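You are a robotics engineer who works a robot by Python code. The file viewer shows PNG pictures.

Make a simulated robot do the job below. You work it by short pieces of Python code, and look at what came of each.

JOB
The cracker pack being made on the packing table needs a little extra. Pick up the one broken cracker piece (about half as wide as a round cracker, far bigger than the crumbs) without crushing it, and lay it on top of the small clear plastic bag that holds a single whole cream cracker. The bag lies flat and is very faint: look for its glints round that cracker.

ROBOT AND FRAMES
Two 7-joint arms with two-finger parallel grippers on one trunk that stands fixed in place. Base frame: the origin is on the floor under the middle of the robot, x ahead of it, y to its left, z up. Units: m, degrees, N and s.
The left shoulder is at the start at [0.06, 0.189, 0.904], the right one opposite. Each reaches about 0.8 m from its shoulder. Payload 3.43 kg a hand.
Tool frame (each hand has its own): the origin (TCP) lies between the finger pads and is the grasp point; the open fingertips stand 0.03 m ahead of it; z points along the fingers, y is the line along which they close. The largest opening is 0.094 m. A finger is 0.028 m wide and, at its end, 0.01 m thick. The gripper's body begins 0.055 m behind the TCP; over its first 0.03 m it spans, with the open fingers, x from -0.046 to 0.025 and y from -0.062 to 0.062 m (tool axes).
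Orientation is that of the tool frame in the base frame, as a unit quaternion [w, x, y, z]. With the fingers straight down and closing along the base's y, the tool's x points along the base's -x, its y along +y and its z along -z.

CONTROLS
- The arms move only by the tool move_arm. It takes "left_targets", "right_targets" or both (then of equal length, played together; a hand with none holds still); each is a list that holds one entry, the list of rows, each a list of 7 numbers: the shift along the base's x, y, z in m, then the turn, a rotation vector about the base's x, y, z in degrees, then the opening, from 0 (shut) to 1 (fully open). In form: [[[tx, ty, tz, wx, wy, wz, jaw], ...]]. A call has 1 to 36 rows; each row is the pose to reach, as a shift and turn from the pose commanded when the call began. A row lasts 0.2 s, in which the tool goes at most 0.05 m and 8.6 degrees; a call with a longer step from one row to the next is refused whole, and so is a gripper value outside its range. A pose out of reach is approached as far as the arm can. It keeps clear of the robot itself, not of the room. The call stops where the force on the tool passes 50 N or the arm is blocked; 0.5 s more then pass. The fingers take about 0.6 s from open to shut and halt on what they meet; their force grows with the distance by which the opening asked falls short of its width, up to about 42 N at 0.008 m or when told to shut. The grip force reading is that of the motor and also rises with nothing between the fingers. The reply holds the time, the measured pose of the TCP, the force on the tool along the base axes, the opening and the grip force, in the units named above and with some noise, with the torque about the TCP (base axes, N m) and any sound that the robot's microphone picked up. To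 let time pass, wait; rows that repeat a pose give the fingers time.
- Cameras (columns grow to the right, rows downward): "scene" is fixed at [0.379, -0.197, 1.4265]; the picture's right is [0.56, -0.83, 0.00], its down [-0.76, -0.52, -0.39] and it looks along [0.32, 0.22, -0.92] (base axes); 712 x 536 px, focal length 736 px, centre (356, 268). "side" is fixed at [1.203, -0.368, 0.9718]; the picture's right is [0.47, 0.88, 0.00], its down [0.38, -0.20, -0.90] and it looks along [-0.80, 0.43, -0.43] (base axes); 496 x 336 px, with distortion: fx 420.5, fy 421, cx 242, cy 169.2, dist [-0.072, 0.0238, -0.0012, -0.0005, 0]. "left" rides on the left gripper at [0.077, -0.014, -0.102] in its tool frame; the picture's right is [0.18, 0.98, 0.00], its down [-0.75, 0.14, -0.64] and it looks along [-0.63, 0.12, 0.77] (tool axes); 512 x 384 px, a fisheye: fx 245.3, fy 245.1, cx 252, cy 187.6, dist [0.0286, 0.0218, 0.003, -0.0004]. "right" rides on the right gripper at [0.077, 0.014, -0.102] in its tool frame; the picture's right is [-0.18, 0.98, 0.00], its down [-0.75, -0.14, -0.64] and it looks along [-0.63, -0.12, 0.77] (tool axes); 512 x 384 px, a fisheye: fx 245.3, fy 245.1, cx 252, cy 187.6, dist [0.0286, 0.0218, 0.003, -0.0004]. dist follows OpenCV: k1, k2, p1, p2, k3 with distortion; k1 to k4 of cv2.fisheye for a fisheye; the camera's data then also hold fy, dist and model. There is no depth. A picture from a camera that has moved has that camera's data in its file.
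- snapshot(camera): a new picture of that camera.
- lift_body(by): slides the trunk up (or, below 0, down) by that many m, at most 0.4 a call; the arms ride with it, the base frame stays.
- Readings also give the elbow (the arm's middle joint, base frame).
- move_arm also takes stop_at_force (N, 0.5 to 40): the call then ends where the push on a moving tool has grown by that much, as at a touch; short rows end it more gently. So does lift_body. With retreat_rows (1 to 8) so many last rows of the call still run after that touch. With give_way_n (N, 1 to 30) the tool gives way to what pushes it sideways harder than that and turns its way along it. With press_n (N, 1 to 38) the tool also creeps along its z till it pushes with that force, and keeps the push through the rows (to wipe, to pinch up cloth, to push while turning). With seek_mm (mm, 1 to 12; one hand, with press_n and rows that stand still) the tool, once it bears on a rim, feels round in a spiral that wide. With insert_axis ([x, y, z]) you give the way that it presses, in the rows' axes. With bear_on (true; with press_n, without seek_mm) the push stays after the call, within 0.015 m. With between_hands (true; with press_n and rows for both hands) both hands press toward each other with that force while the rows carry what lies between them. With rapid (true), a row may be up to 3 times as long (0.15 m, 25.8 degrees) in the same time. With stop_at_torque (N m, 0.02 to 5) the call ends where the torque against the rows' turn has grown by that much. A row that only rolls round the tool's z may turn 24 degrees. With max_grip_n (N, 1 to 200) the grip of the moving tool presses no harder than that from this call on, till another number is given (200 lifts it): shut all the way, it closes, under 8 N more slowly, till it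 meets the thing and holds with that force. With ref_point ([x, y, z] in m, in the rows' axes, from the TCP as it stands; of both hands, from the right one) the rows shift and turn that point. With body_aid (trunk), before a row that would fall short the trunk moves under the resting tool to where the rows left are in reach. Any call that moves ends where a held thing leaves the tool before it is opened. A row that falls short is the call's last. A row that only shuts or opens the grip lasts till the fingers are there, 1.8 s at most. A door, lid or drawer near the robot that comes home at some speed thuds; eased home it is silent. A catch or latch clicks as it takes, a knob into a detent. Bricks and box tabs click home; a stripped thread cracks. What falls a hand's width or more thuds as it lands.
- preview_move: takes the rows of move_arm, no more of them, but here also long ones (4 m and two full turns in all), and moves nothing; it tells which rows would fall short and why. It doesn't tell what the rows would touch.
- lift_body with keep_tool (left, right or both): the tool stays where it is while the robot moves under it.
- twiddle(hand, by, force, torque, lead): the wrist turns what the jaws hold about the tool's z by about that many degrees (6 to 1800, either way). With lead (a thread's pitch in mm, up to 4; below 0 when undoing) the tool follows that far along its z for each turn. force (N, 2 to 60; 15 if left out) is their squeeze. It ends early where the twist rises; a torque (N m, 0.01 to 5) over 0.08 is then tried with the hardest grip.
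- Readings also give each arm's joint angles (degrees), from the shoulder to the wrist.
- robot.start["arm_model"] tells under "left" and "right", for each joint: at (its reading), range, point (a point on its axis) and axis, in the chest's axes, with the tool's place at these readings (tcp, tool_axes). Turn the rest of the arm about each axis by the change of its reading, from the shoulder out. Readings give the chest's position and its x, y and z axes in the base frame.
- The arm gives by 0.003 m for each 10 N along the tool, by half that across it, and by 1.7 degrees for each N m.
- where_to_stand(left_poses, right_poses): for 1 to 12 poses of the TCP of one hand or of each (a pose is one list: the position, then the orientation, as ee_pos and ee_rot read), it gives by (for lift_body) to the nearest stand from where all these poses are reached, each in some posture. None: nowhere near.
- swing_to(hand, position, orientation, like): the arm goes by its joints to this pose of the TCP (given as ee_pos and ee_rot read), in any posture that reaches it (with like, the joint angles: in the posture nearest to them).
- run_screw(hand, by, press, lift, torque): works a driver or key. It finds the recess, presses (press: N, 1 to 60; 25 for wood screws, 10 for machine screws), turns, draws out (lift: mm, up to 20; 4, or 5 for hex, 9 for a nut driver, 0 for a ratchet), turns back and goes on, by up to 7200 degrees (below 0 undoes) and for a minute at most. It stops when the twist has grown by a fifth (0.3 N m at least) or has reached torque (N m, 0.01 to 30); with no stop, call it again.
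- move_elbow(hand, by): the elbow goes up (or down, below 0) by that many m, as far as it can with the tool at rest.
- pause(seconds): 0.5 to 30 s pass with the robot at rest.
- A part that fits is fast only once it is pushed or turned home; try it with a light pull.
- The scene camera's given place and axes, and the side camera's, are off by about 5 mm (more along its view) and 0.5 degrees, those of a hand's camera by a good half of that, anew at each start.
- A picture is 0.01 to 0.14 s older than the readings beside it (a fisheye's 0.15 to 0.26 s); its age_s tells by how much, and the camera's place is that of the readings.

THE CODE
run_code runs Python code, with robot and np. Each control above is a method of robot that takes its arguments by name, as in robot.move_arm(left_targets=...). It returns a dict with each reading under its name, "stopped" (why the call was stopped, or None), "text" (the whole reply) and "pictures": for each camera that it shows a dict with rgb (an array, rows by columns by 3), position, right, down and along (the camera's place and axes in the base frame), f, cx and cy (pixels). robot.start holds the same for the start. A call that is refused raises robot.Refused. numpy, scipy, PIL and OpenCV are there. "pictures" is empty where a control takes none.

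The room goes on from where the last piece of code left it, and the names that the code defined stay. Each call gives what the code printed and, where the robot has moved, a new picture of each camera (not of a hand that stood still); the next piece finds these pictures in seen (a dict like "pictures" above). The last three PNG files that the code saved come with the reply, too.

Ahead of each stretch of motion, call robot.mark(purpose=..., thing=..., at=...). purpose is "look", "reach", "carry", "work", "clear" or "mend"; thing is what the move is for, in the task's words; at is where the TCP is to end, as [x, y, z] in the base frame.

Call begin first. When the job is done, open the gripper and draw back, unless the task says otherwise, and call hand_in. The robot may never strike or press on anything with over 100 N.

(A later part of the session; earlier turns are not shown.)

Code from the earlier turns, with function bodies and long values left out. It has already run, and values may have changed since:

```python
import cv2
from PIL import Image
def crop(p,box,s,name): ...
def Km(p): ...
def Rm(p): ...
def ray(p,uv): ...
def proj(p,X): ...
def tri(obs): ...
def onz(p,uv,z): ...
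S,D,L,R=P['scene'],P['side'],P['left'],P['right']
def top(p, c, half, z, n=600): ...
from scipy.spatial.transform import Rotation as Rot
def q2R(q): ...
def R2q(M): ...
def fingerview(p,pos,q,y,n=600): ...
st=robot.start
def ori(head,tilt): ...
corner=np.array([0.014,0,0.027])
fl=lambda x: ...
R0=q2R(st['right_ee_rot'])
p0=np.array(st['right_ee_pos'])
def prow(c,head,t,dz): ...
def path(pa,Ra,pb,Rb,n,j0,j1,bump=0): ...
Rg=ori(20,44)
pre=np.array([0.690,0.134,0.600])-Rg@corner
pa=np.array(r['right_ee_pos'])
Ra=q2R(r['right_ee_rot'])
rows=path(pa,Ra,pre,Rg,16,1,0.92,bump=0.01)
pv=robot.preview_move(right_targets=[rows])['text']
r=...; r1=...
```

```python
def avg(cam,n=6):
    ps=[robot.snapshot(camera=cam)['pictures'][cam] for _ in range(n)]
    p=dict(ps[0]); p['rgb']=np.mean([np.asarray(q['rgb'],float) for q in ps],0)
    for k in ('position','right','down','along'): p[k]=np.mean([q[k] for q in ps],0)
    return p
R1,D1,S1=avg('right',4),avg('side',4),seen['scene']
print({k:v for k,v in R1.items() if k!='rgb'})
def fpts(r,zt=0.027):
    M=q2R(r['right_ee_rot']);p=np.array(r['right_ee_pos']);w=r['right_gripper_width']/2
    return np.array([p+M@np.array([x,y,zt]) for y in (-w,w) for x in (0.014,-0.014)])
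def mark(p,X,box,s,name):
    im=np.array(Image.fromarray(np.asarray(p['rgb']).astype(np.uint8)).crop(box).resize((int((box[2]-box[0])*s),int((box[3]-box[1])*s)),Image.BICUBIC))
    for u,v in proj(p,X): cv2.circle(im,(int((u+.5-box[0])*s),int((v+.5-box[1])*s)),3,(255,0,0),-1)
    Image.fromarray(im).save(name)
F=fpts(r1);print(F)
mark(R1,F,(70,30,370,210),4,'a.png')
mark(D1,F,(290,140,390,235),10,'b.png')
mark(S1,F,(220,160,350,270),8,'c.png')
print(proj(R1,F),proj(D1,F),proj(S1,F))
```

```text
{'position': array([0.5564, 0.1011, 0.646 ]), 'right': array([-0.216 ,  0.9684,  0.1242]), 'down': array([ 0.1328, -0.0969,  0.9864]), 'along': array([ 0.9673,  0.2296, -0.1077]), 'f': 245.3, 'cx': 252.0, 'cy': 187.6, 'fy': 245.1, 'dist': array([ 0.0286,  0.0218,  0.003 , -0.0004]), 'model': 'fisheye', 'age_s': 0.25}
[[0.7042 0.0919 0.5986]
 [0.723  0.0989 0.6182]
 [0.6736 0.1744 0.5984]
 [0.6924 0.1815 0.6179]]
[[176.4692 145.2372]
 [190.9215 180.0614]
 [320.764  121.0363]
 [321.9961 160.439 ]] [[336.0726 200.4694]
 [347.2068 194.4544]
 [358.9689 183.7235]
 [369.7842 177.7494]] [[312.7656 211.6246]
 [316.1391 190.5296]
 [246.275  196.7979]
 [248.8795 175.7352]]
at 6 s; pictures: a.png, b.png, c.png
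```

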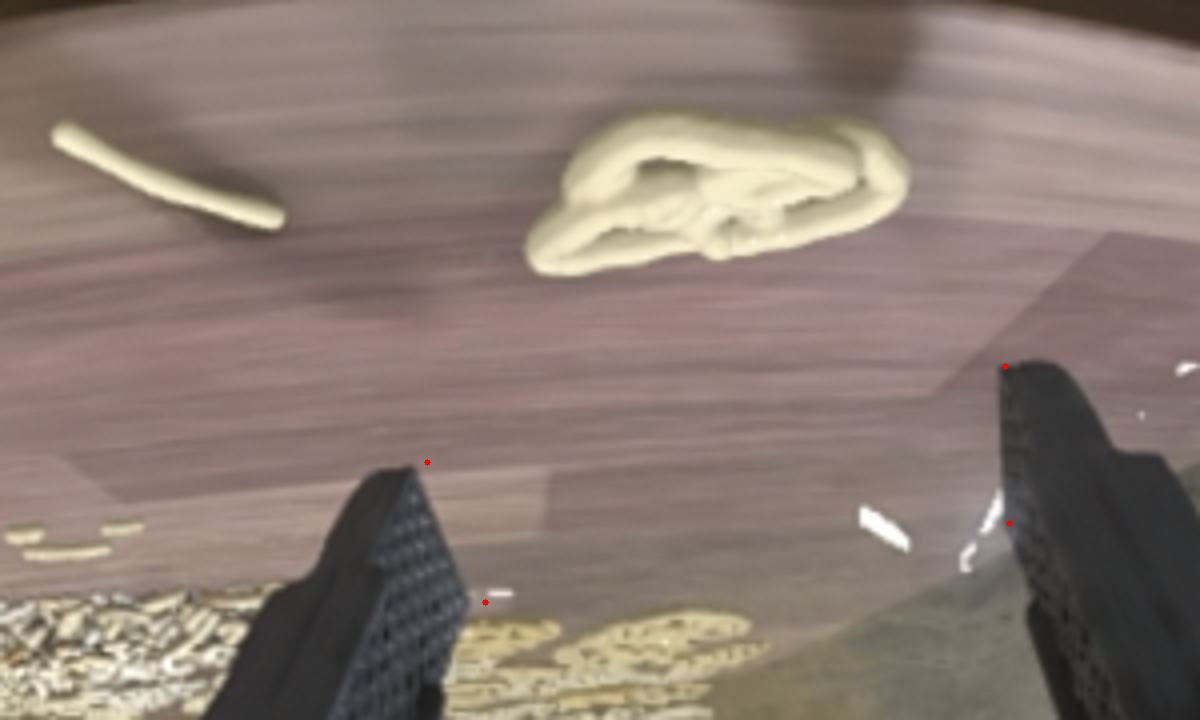

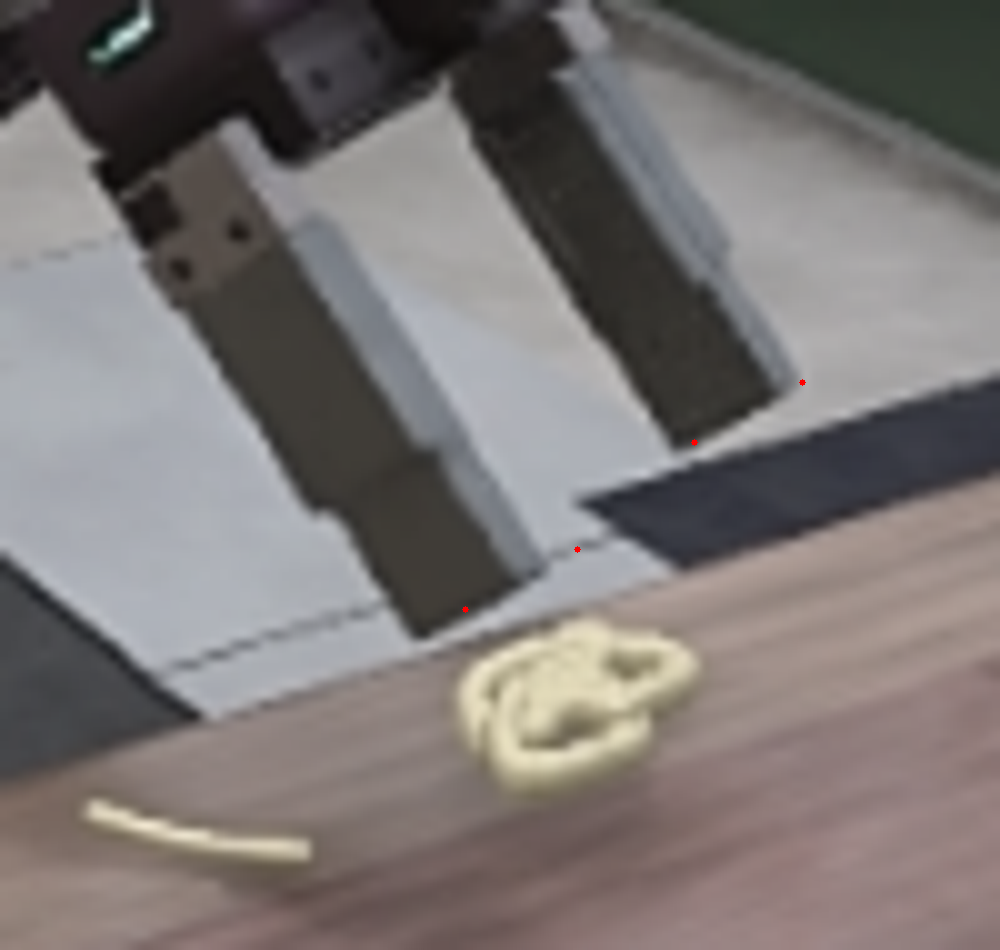

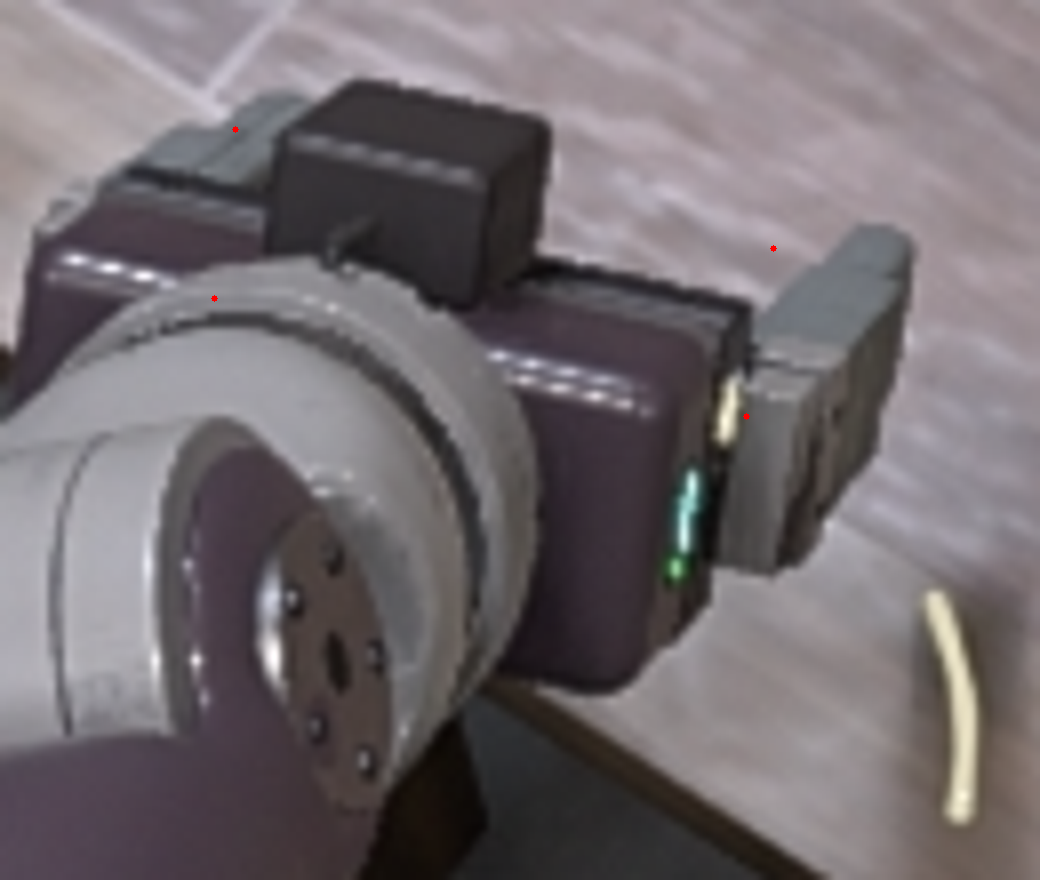

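```python
from scipy.optimize import least_squares
def adj(p,e):
    q=dict(p);M=Rm(p);q['position']=np.array(p['position'])+M@e[:3];M=M@Rot.from_rotvec(e[3:]).as_matrix()
    q['right'],q['down'],q['along']=M.T;return q
views={'S':(S,0),'D':(D,1),'L':(L,2),'R':(R,3),'R1':(R1,3)}
feats={'s1':dict(S=(339.4,260.4),D=(299,220.5),R1=(85.75,63.75)),
's2':dict(S=(336.4,234.5),D=(319.8,224.5),R1=(138.25,83.75),L=(174.1,195.4)),
'cr':dict(S=(199,142),D=(415,195),L=(302,216),R1=(411,99)),
'c2':dict(S=(487,205.3),D=(305,302.3),R1=(60.5,162.5)),
'c3':dict(S=(480,192.5),D=(320,302.5),R1=(76,163.5)),
'c4':dict(S=(490,176.5),D=(335,315.5),R1=(86,168)),
'pr':dict(S=(310.9,211.2),R1=(206.5,92.75),D=(342,217),L=(199.25,204.25),R=(422.2,196.6)),
'pl':dict(S=(270,201.2),R1=(291.5,74.5),D=(357.3,205.9),L=(229.1,199.75)),
'corner':dict(S=(129,143),D=(422,178),R1=(495,82))}
fobs=[('R1',0,(172.5,146)),('R1',1,(186.75,179.5)),('R1',2,(319.3,120.5)),('R1',3,(320.5,159)),('D',2,(357.5,184.5)),('D',3,(367.5,179.2)),('D',1,(344.3,196.5)),('S',1,(327,187.75)),('S',3,(258.5,172))]
names=list(feats)
X0=np.array([tri([(views[k][0],uv) for k,uv in feats[n].items()])[0] for n in names])
sig=np.array([[.005,.005,.008]+[.009]*3]*2+[[.003]*3+[.005]*3]*2)
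M1=q2R(r1['right_ee_rot']);p1=np.array(r1['right_ee_pos'])
def res(v):
    E=v[:24].reshape(4,6);X=v[24:-3].reshape(-1,3);hw,zt,w=v[-3:]
    Fp=[p1+M1@np.array([x,y,zt]) for y in (-w,w) for x in (hw,-hw)]
    C={k:adj(p,E[i]) for k,(p,i) in views.items()};o=[(E/sig).ravel(),[(hw-.0135)/.001,(zt-.028)/.0015,(w-.044)/.001]]
    for n,x in zip(names,X):
        for k,uv in feats[n].items(): o.append((proj(C[k],x)[0]-uv)/.7)
    for k,i,uv in fobs:o.append((proj(C[k],Fp[i])[0]-uv)/.7)
    return np.concatenate(o)
sol=least_squares(res,np.r_[np.zeros(24),X0.ravel(),.014,.027,.044],loss='soft_l1',x_scale=0.01)
E=sol.x[:24].reshape(4,6);XX=dict(zip(names,sol.x[24:-3].reshape(-1,3)));print(E,sol.x[-3:],np.sqrt(np.mean(sol.fun**2)))
for n in names:print(n,XX[n])
C={k:adj(p,E[i]) for k,(p,i) in views.items()}
print('bagged top',tri([(C['S'],(520,305)),(C['D'],(203,276))]))
zz=(XX['pr'][2]+XX['pl'][2])/2
Image.fromarray(np.hstack([top(C['S'],(0.695,0.14),0.05,zz),top(C['R1'],(0.695,0.14),0.05,zz)])).save('a.png')
```

```text
[[-0.0002  0.0029 -0.0086 -0.0019 -0.0125 -0.0046]
 [ 0.0048 -0.0012  0.0103 -0.0005  0.0032 -0.0015]
 [ 0.0021  0.0007  0.0013 -0.0008  0.0021  0.0002]
 [ 0.0026  0.0004  0.0016  0.0066 -0.0047 -0.0015]] [0.0135 0.0282 0.0449] 0.49397571563091397
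s1 [0.6718 0.0447 0.5547]
s2 [0.7002 0.0699 0.5544]
cr [0.7075 0.3105 0.5561]
c2 [ 0.85   -0.0717  0.5561]
c3 [ 0.8609 -0.0542  0.5569]
c4 [ 0.8901 -0.0524  0.5568]
pr [0.7068 0.1156 0.5613]
pl [0.6876 0.1703 0.5586]
corner [0.6516 0.3957 0.5501]
bagged top (array([ 0.7461, -0.1794,  0.5686]), [np.float64(0.0003155328196721803), np.float64(0.0003155328196721515)])
at 6 s; pictures: a.png
```

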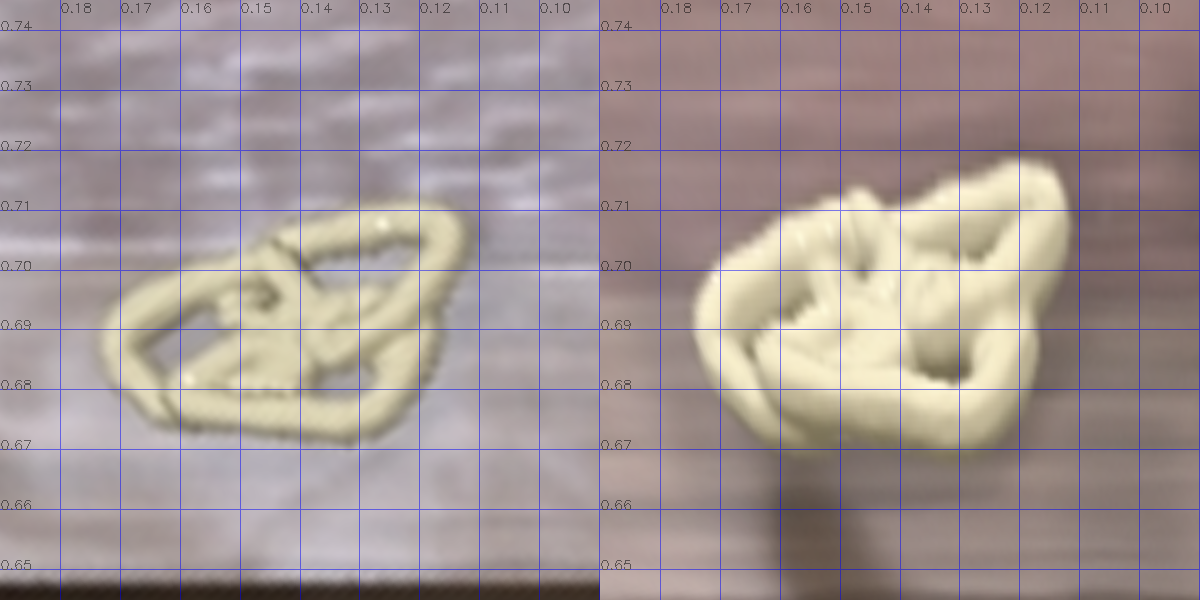

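```python
corner=np.array([0.0135,0,0.0282])
g=np.array([0.6963,0.1427,0.5548])-Rg@corner
robot.mark(purpose='reach',thing='broken cracker piece',at=fl(g))
d=g-p1;rows=[]
for i in range(1,11):
    s=i/10; sz=1-(1-s)**1.5; sx=min(1,s*1.6); sx=1-(1-sx)**2
    rows.append(fl([d[0]*sx,d[1]*sx,d[2]*sz,0,0,0,0.92]))
r2=robot.move_arm(right_targets=[rows],stop_at_force=3);print(g,r2['stopped'],r2['text'])
R2,D2=avg('right',4),avg('side',4)
F=fpts(r2,0.0282);print(F)
pts=np.vstack([F,np.linspace(F[0],F[2],12)])
mark(adj(R2,E[3]),pts,(140,80,360,210),5,'a.png')
mark(adj(D2,E[1]),pts,(305,170,390,240),12,'b.png')
```

```text
[0.687  0.1393 0.5845] None time_s: 8.6
left_ee_pos: [0.4676, 0.1673, 0.6334]
left_ee_rot: [-0.001, 0.0, 1.0, 0.001]
left_force: [0.2, 0.9, -0.2]
left_ft_torque: [0.01, -0.02, 0.0]
left_gripper_width: 0.0938
left_grasp_force: 0.1
left_joint angles: [-3.2, 23.5, 17.4, 94.8, 0.0, 44.4, 3.1]
left_elbow: [0.2528, 0.1828, 1.0072]
right_ee_pos: [0.6873, 0.1409, 0.5851]
right_ee_rot: [0.372, -0.164, 0.911, 0.065]
right_force: [-0.2, -0.1, 0.6]
right_ft_torque: [-0.01, -0.01, -0.03]
right_gripper_width: 0.088
right_grasp_force: 0.1
right_joint angles: [-29.6, 67.6, 11.9, 36.7, -18.8, 21.0, 24.3]
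right_elbow: [0.3295, -0.0375, 0.8204]
right joints allow a turn about the tool's z of: [150.0, -200.0]
trunk travel left (down, up): [-0.336, 0.654]
chest position: [0.0021, 0.0001, 0.7658]
chest axes: [[1.0, 0.0, -0.0011], [0.0, 1.0, -0.0004], [0.0011, 0.0004, 1.0]]
[[0.7117 0.1029 0.5553]
 [0.7305 0.1099 0.5749]
 [0.6812 0.1854 0.555 ]
 [0.6999 0.1925 0.5746]]
at 9 s; pictures: scene, right, side, a.png, b.png
```

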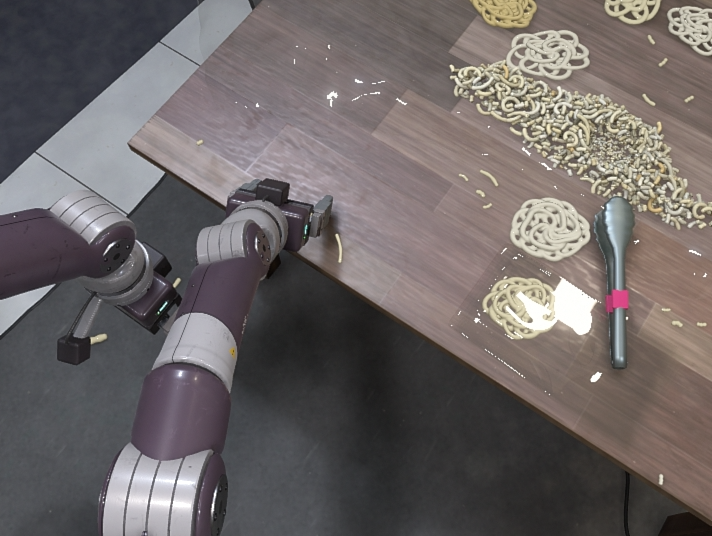

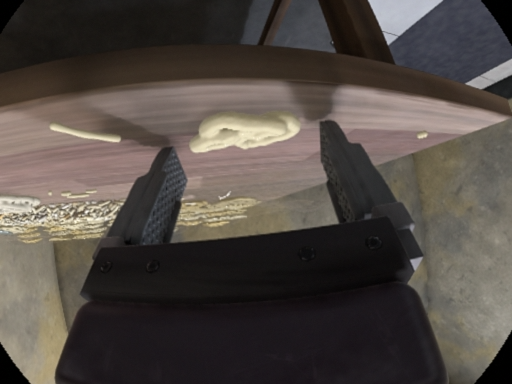

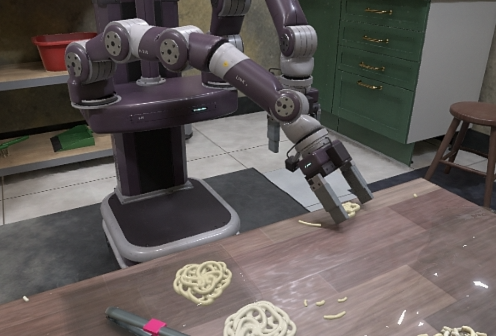

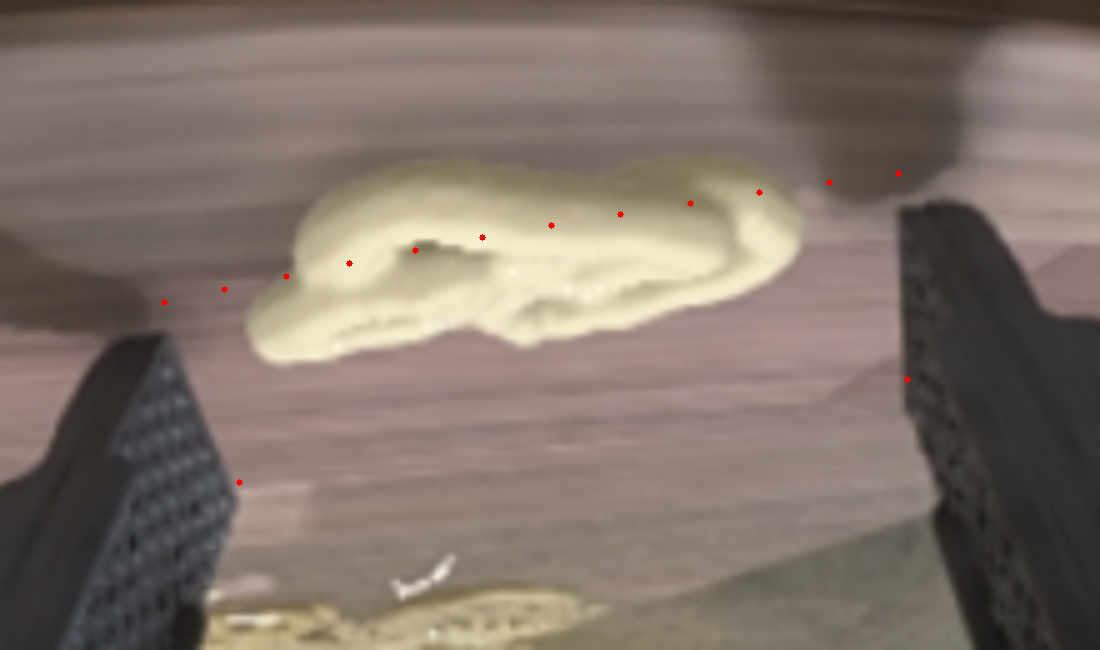

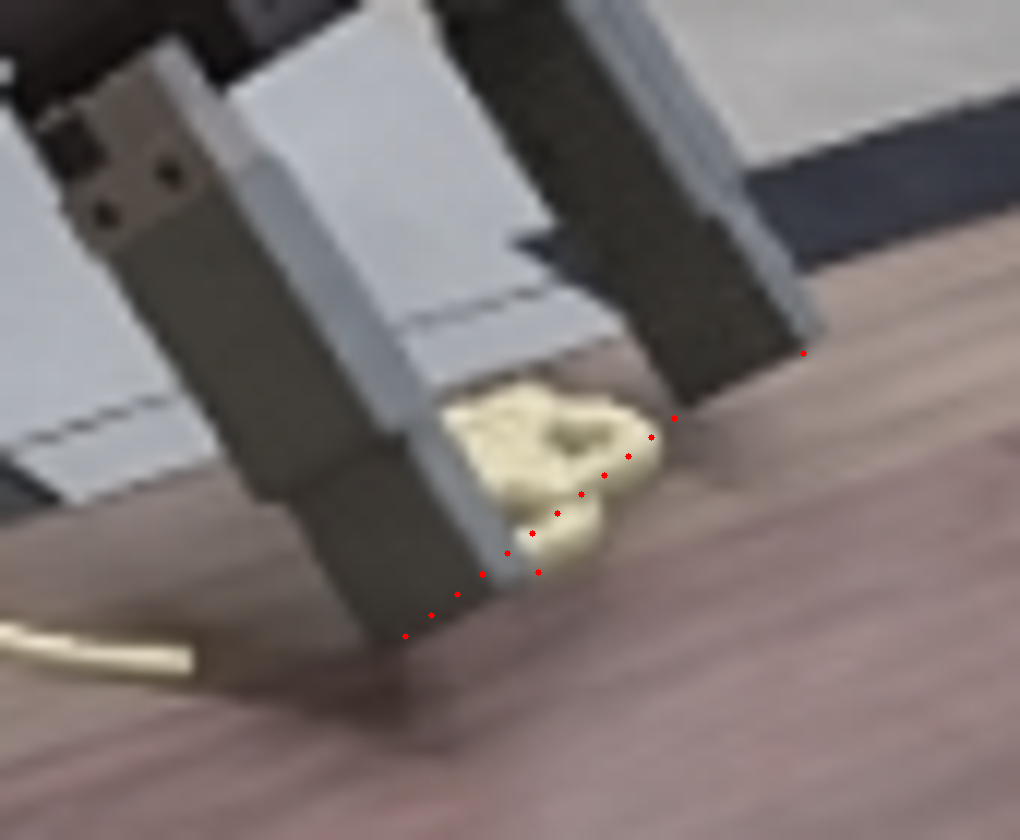

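```python
def rel(p,r):
    M=q2R(r['right_ee_rot']);return M.T@(np.array(p['position'])-np.array(r['right_ee_pos'])),M.T@np.array(p['along'])
print(rel(R,st),rel(R1,r1),rel(R2,r2),sep='\n')
print(R2['position'],seen['right']['position'],{k:v['position'] for k,v in r2['pictures'].items()})
for i in range(3):
    s=robot.snapshot(camera='right');print(s['text'][:300],s['pictures']['right']['position'],s['pictures']['right']['along'])
```

```text
(array([ 0.0761,  0.0161, -0.1015]), array([-0.6314, -0.1163,  0.7667]))
(array([ 0.0778,  0.0158, -0.1015]), array([-0.6316, -0.1202,  0.7659]))
(array([ 0.0735,  0.0149, -0.1013]), array([-0.6283, -0.1209,  0.7686]))
[0.5664 0.1121 0.606 ] [0.5664 0.1121 0.606 ] {}
taken [0.5664 0.1121 0.606 ] [ 0.9673  0.229  -0.1093]
taken [0.5664 0.1121 0.606 ] [ 0.9673  0.229  -0.1093]
taken [0.5664 0.1121 0.606 ] [ 0.9673  0.229  -0.1093]
at 9 s; pictures: none, as the robot has not moved
```

```python
S2=avg('scene',3)
def shift(a,b,box,rng=40,up=8):
    A=cv2.cvtColor(np.asarray(a['rgb']).astype(np.uint8),cv2.COLOR_RGB2GRAY);B=cv2.cvtColor(np.asarray(b['rgb']).astype(np.uint8),cv2.COLOR_RGB2GRAY)
    t=cv2.resize(A[box[1]:box[3],box[0]:box[2]],None,fx=up,fy=up,interpolation=cv2.INTER_CUBIC)
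    w=cv2.resize(B[box[1]-rng:box[3]+rng,box[0]-rng:box[2]+rng],None,fx=up,fy=up,interpolation=cv2.INTER_CUBIC)
    m=cv2.matchTemplate(w,t,cv2.TM_CCOEFF_NORMED);_,v,_,l=cv2.minMaxLoc(m);return np.array(l)/up-rng,v
M2=q2R(r2['right_ee_rot']);p2=np.array(r2['right_ee_pos'])
for nm,a,b,box,loc in (('D',D1,D2,(295,133,332,153),[-0.03,-0.01,-0.075]),('S',S1,S2,(255,174,300,205),[-0.035,-0.01,-0.09])):
    X=p1+M1@np.array(loc);u=proj(C[nm],X)[0]
    print(nm,u,shift(a,b,box),'reading',proj(C[nm],X+p2-p1)[0]-u,'cam',proj(C[nm],X+R2['position']-R1['position'])[0]-u)
crop(R2,(35,95,215,210),6,'a.png')
crop(S2,(290,180,360,270),10,'b.png')
crop(R2,(270,80,512,160),5,'c.png')
```

```text
D [329.1256 136.2006] (array([ 5.5  , 21.125]), 0.8037949204444885) reading [ 4.846  22.0602] cam [ 6.2795 21.4179]
S [276.2538 188.0959] (array([1.   , 7.625]), 0.9601302742958069) reading [0.1766 9.1512] cam [1.4526 5.9436]
at 9 s; pictures: a.png, b.png, c.png
```

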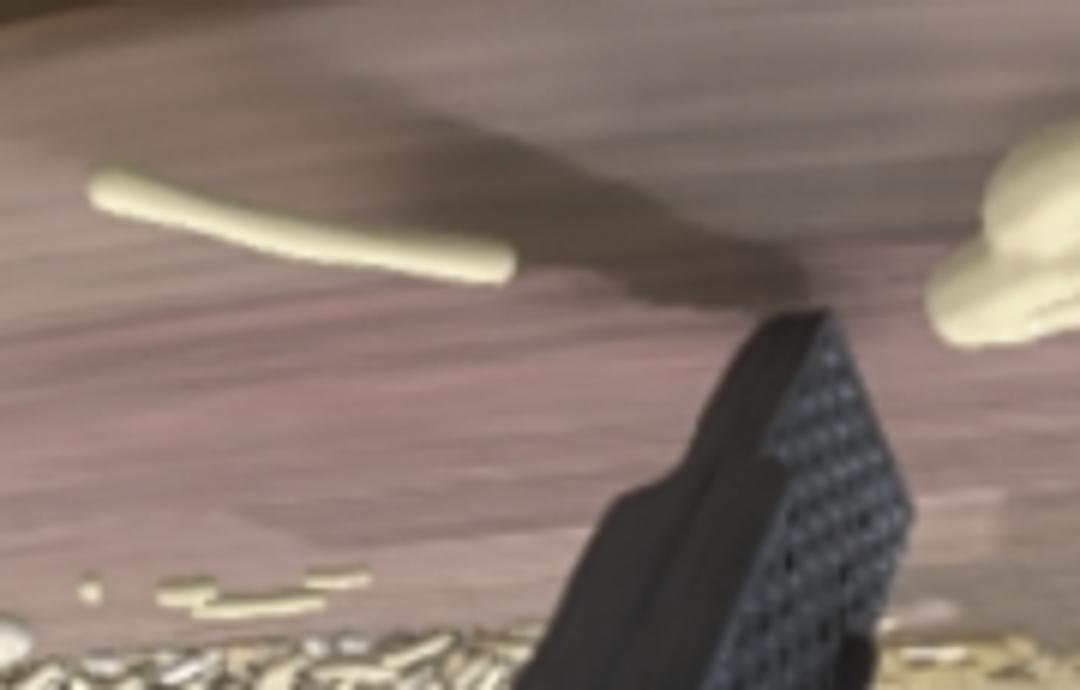

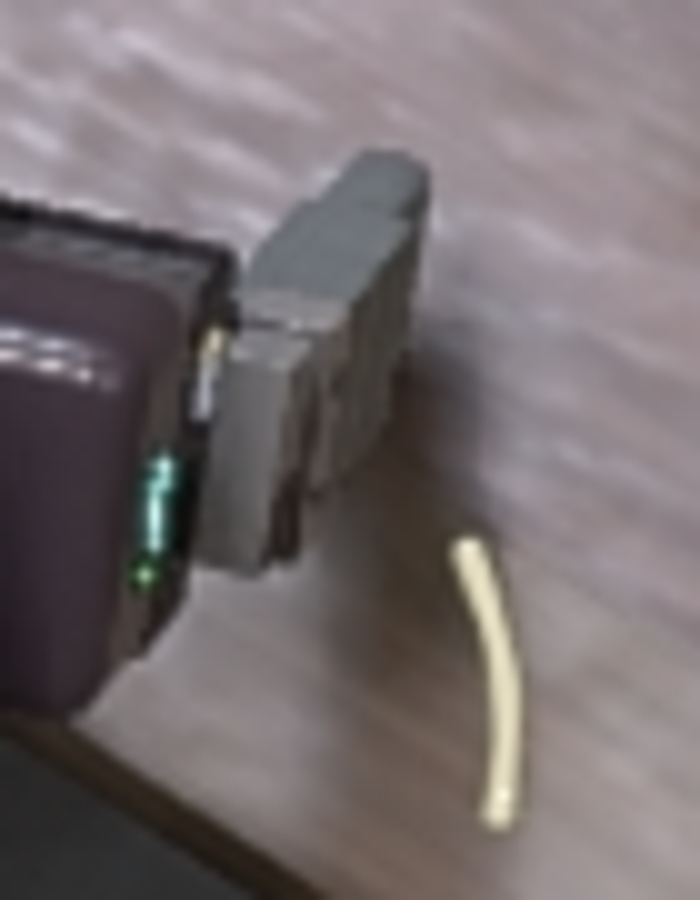

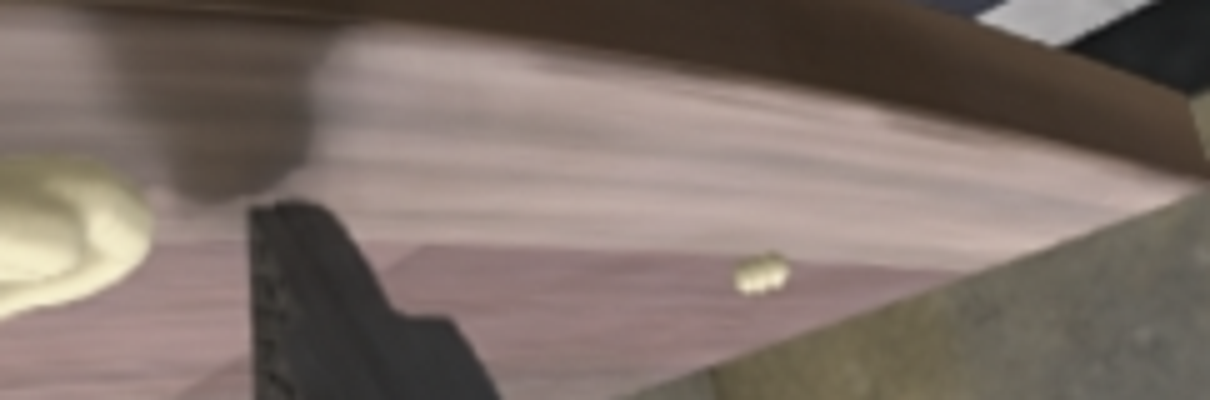

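```python
feats['s1']['R2']=(35+107/6-.5,95+191/6-.5);feats['s2']['R2']=(35+500/6-.5,95+263/6-.5)
feats['cr']['R2']=(270+762/5-.5,80+274/5-.5)
feats['c2']['R2']=(35+91/6-.5,95+590/6-.5);feats['c3']['R2']=(35+187/6-.5,95+593/6-.5);feats['c4']['R2']=(35+258/6-.5,95+606/6-.5)
feats['pr']['R2']=(35+962/6-.5,95+310/6-.5);feats['pl']['R2']=(140+775/5-.5,80+228/5-.5)
feats['corner']['R2']=(511,115.5)
feats['plank']=dict(R2=(270+422/5-.5,80+246/5-.5),R1=(346.5,87.75),L=(260.75,209.9),R=(458.8,187.7),D=(388.25,205.75))
names=list(feats)
Rc=np.mean([q2R(r['right_ee_rot']).T@Rm(p) for p,r in((R,st),(R1,r1),(R2,r2))],0);Rc=Rot.from_matrix(Rc).as_matrix();pc=np.array([.077,.014,-.102])
def handpose(p,r):
    M=Rot.from_matrix(np.array([q2R(r['right_ee_rot']),Rm(p)@Rc.T])).mean().as_matrix()
    return (np.array(r['right_ee_pos'])+np.array(p['position'])-M@pc)/2,M
def handcam(p,pos,M):
    q=dict(p);q['position']=pos+M@pc;q['right'],q['down'],q['along']=(M@Rc).T;return q
H0=[handpose(R,st),handpose(R1,r1),handpose(R2,r2)]
fo=[(k,1,i,uv) for k,i,uv in fobs]+[('D',2,2,(361.8,203.8)),('D',2,3,(305+806/12-.5,170+345/12-.5)),('D',2,1,(305+528/12-.5,170+572/12-.5)),('S',2,1,(325.6,194.4))]
def build(v):
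    E=v[:24].reshape(4,6);He=v[24:42].reshape(3,6);X=v[42:-3].reshape(-1,3);hw,zt,w=v[-3:]
    H=[(p+e[:3],Rot.from_rotvec(e[3:]).as_matrix()@M) for (p,M),e in zip(H0,He)]
    C={'S':adj(S,E[0]),'D':adj(D,E[1]),'L':adj(L,E[2])}
    for k,p,h in zip(('R','R1','R2'),(R,R1,R2),H):C[k]=adj(handcam(p,*h),E[3])
    Fp=[np.array([p+M@np.array([x,y,zt]) for y in (-w,w) for x in (hw,-hw)]) for p,M in H]
    return E,He,X,H,C,Fp
def res2(v):
    E,He,X,H,C,Fp=build(v);hw,zt,w=v[-3:];XX=dict(zip(names,X))
    o=[(E/sig).ravel(),(He/np.array([.0008]*3+[.002]*3)).ravel(),[(hw-.0135)/.001,(zt-.029)/.0015,(w-.044)/.001,(XX['plank'][2]-XX['corner'][2])/.001,(XX['s1'][2]-XX['s2'][2])/.0003,(XX['s1'][2]-.002-XX['plank'][2])/.0005]]
    for n,x in zip(names,X):
        for k,uv in feats[n].items(): o.append((proj(C[k],x)[0]-uv)/.6)
    for k,h,i,uv in fo:o.append((proj(C[k],Fp[h][i])[0]-uv)/.6)
    return np.concatenate(o)
X0=np.array([XX.get(n,[.705,.21,.553]) for n in names])
sol2=least_squares(res2,np.r_[E.ravel(),np.zeros(18),X0.ravel(),.0135,.028,.044],loss='soft_l1',x_scale=0.01)
E,He,X,H,C,Fp=build(sol2.x);XX=dict(zip(names,X));print(E,He,sol2.x[-3:],np.sqrt(np.mean(sol2.fun**2)),sep='\n')
for n in names:print(n,XX[n])
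print(Fp[2],H[2][0])
for n in('pr','pl'):print(n,H[2][1].T@(XX[n]-H[2][0]))
```

```text
[[ 0.0005  0.0034 -0.0098 -0.0013 -0.0138 -0.0044]
 [ 0.0059  0.0003  0.0064  0.0002  0.0019 -0.0026]
 [ 0.0035  0.0004  0.0015 -0.0006  0.0029  0.001 ]
 [ 0.0036 -0.001   0.0015  0.0056 -0.0024 -0.0006]]
[[-0.0002 -0.     -0.0002 -0.0006  0.0008  0.0005]
 [ 0.0001  0.0003 -0.0001  0.0009  0.0015 -0.0012]
 [ 0.0002 -0.0006  0.0005 -0.0004 -0.0015  0.0005]]
[0.0135 0.029  0.045 ]
0.5619359499945844
s1 [0.6721 0.0455 0.5531]
s2 [0.7005 0.0713 0.5531]
cr [0.7079 0.3124 0.555 ]
c2 [ 0.8511 -0.071   0.5537]
c3 [ 0.862  -0.0534  0.5546]
c4 [ 0.8913 -0.0515  0.5544]
pr [0.7069 0.1167 0.5602]
pl [0.6878 0.1722 0.5571]
corner [0.6511 0.3969 0.5501]
plank [0.7099 0.2328 0.551 ]
[[0.7143 0.1027 0.5565]
 [0.7324 0.1094 0.5753]
 [0.6832 0.187  0.5561]
 [0.7012 0.1937 0.575 ]] [0.6887 0.1412 0.5865]
pr [ 0.0123 -0.0293  0.0248]
pl [0.0134 0.0295 0.0278]
at 9 s; pictures: none, as the robot has not moved
```

```python
d=np.array([-0.0018,-0.0005,-0.0036])
robot.mark(purpose='reach',thing='broken cracker piece',at=fl(p2+d))
r3=robot.move_arm(right_targets=[[fl(list(d*s)+[0,0,0,0.92]) for s in (0.45,0.8,1)]],stop_at_force=2.5)
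print(r3['stopped'],r3['right_ee_pos'],r3['right_force'])
if not r3['stopped'] and abs(r3['right_force'][2])<2:
    r4=robot.move_arm(right_targets=[[[0,0,0,0,0,0,0]]],max_grip_n=3)
    print(r4['stopped'],r4['text'])
    R4,D4=avg('right',3),avg('side',3)
    crop(R4,(140,80,360,210),5,'a.png');crop(D4,(305,170,390,240),12,'b.png')
```

```text
None [0.686, 0.1412, 0.582] [-0.1, 0.6, 0.5]
None time_s: 15.3
left_ee_pos: [0.4676, 0.1673, 0.6334]
left_ee_rot: [-0.001, 0.0, 1.0, 0.001]
left_force: [0.0, 0.7, -0.8]
left_mean force: [-0.01, 0.0, 0.07]
left_ft_torque: [0.03, 0.01, -0.03]
left_gripper_width: 0.0938
left_grasp_force: 0.0
left_joint angles: [-3.2, 23.5, 17.4, 94.8, 0.0, 44.4, 3.1]
left_elbow: [0.2528, 0.1828, 1.0072]
right_ee_pos: [0.6858, 0.1412, 0.5819]
right_ee_rot: [0.369, -0.164, 0.912, 0.068]
right_force: [0.7, 0.2, 1.5]
right_mean force: [-0.08, 0.02, 0.21]
right_ft_torque: [-0.02, -0.01, 0.0]
right_gripper_width: 0.0001
right_grasp_force: 0.0
right_joint angles: [-29.6, 67.3, 12.4, 37.2, -18.6, 20.4, 24.3]
right_elbow: [0.3296, -0.037, 0.8225]
right joints allow a turn about the tool's z of: [150.0, -200.0]
trunk travel left (down, up): [-0.336, 0.654]
chest position: [0.002, 0.0001, 0.7658]
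chest axes: [[1.0, 0.0, -0.0011], [0.0, 1.0, -0.0004], [0.0011, 0.0004, 1.0]]
at 15 s; pictures: scene, right, side, a.png, b.png
```

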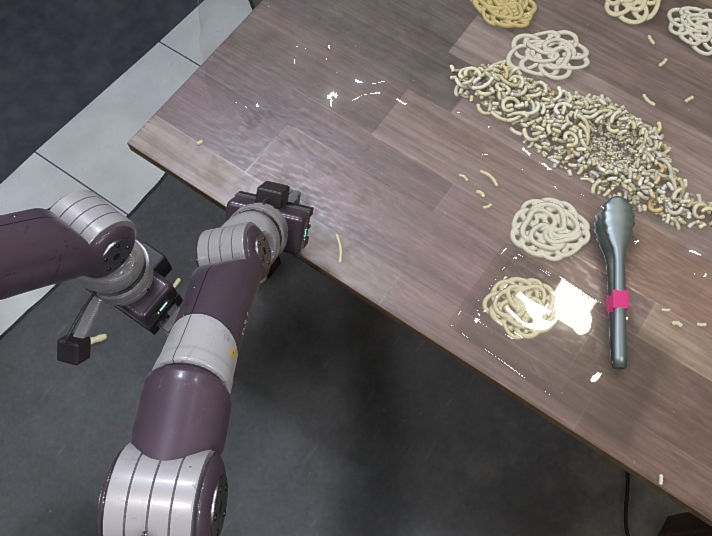

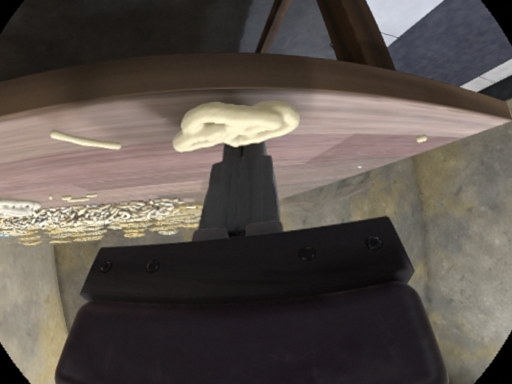

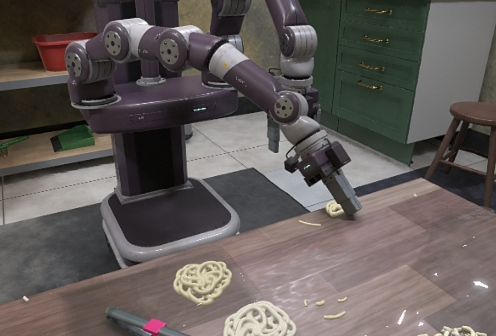

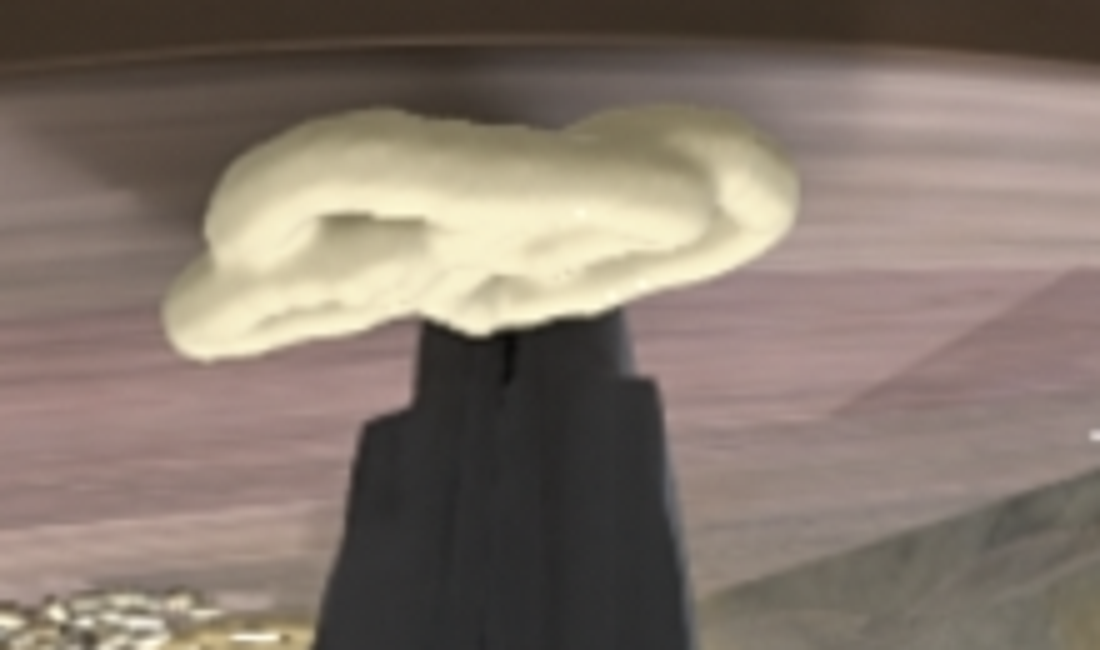

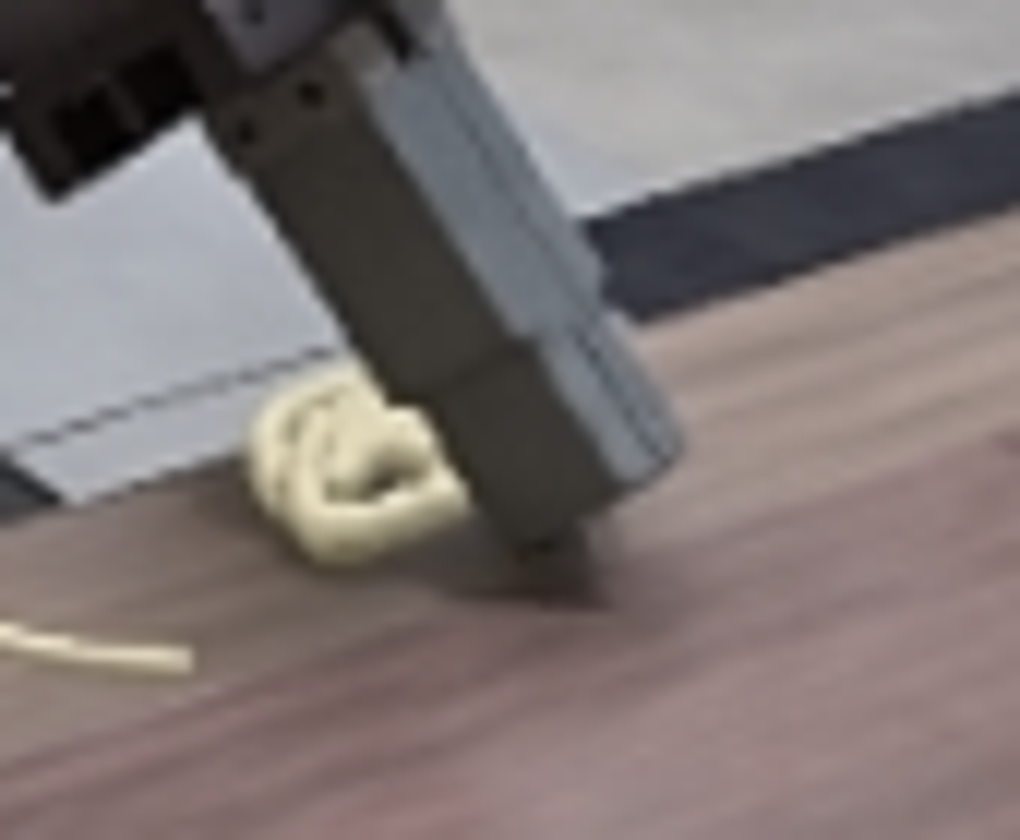

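```python
crop(R4,(35,95,215,215),6,'a.png')
crop(R4,(270,80,512,170),5,'b.png')
h4=handpose(R4,r4);print(h4[0],H0[2][0])
C4=adj(handcam(R4,*h4),E[3]);CD4=adj(D4,E[1])
print('pr',tri([(C4,(140+197/5-.5,80+322/5-.5)),(CD4,(305+335/12-.5,170+530/12-.5))]),onz(C4,(140+197/5-.5,80+322/5-.5),.5602))
print('pl',onz(C4,(140+768/5-.5,80+193/5-.5),.5571))
for n in ('s1','s2','cr','plank','c2','c3','c4'):print(n,proj(C4,XX[n]))
Image.fromarray(np.hstack([top(C['S'],(0.685,0.14),0.05,.559),top(C4,(0.685,0.14),0.05,.559)])).save('c.png')
```

```text
[0.6866 0.1417 0.5822] [0.6885 0.1418 0.586 ]
pr (array([0.6888, 0.1086, 0.559 ]), [np.float64(0.00013090054839619682), np.float64(0.00013090054839632231)]) [0.685  0.1087 0.5602]
pl [0.6656 0.1638 0.5571]
s1 [[ 53.1803 136.5206]]
s2 [[117.5155 147.2446]]
cr [[420.5675 139.0041]]
plank [[352.5016 134.7116]]
c2 [[ 50.1412 198.4836]]
c3 [[ 66.244 198.775]]
c4 [[ 77.7939 200.725 ]]
at 15 s; pictures: a.png, b.png, c.png
```

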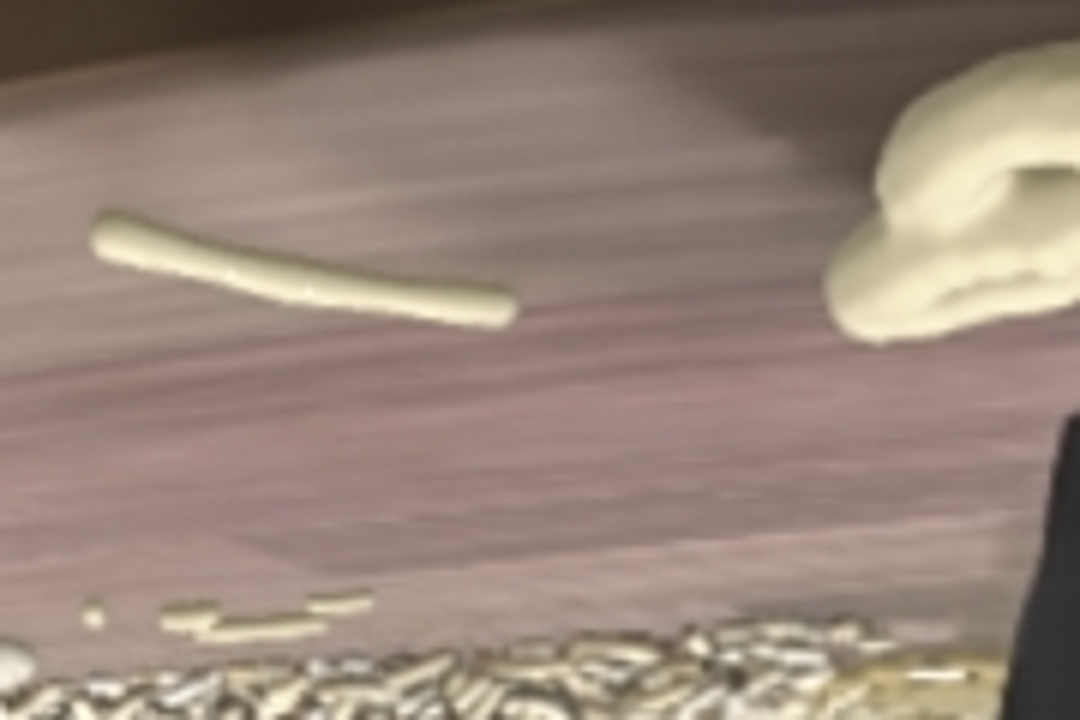

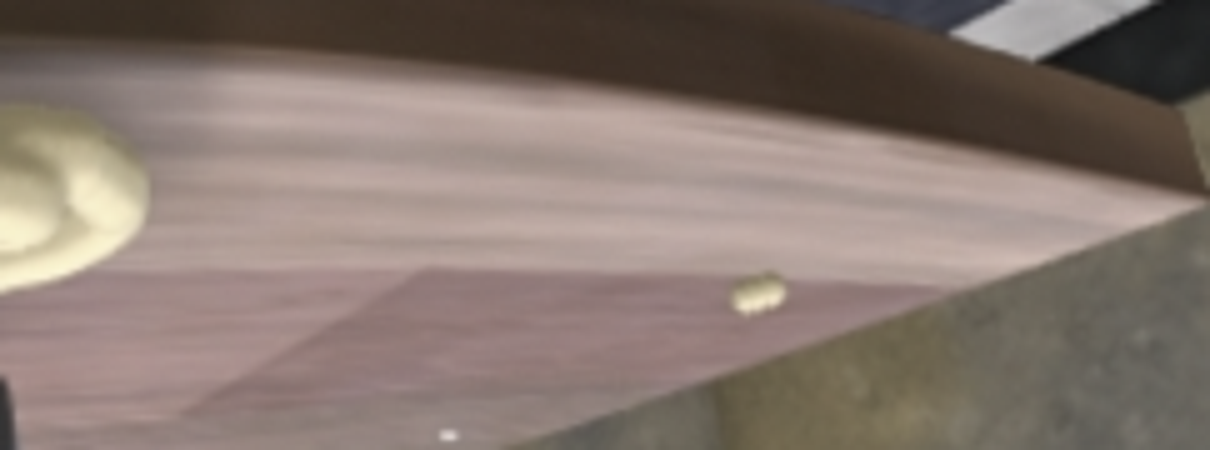

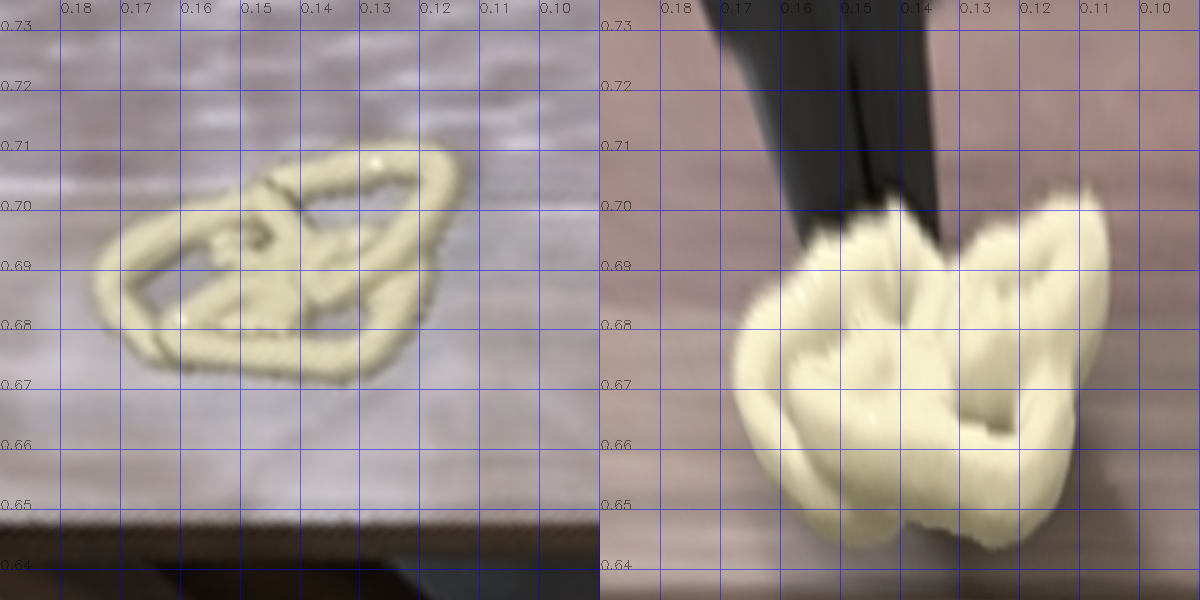

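```python
XX['nl'],e=tri([(C['S'],(273.2,210.4)),(C['R1'],(279,74)),(C['R2'],(280.5,129.5)),(C['D'],(347.9,203.3))]);print('nl',XX['nl'],e)
XX['nr'],e=tri([(C['S'],(250+365/9-.5,180+397/9-.5)),(C['R1'],(70+660/4-.5,30+138/4-.5)),(C['R2'],(140+420/5-.5,80+208/5-.5))]);print('nr',XX['nr'],e)
def mask(p):
    a=np.asarray(p['rgb'],np.float32);return (a[...,1]-a[...,2])-0.8*np.maximum(a[...,0]-a[...,1]-6,0)
gx,gy,gz=np.meshgrid(np.arange(.665,.72,.0006),np.arange(.105,.182,.0006),np.arange(.551,.575,.0006),indexing='ij')
V=np.stack([gx.ravel(),gy.ravel(),gz.ravel()],1)
from scipy.ndimage import map_coordinates,binary_fill_holes
ms=[]
for k,th in (('S',10),('D',18),('R1',12),('R2',12)):
    m=binary_fill_holes(mask(C[k])>th).astype(float);uv=proj(C[k],V);V=V[map_coordinates(m,[uv[:,1],uv[:,0]],order=1)>.5];print(k,len(V))
import matplotlib;matplotlib.use('Agg')
```

```text
nl [0.6772 0.158  0.5633] [np.float64(0.0007904313945899134), np.float64(0.0010725212621460864), np.float64(0.001508123709393582), np.float64(0.0018539717093524724)]
nr [0.677  0.1307 0.5577] [np.float64(0.0013509501822612578), np.float64(0.0011448789541236436), np.float64(0.00023020199660137537)]
S 199466
D 135344
R1 111217
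R2 99836
Traceback (most recent call last):
  File "code16", line 12, in <module>
    import matplotlib;matplotlib.use('Agg')
    ^^^^^^^^^^^^^^^^^
ModuleNotFoundError: No module named 'matplotlib'
at 15 s; pictures: none, as the robot has not moved
```

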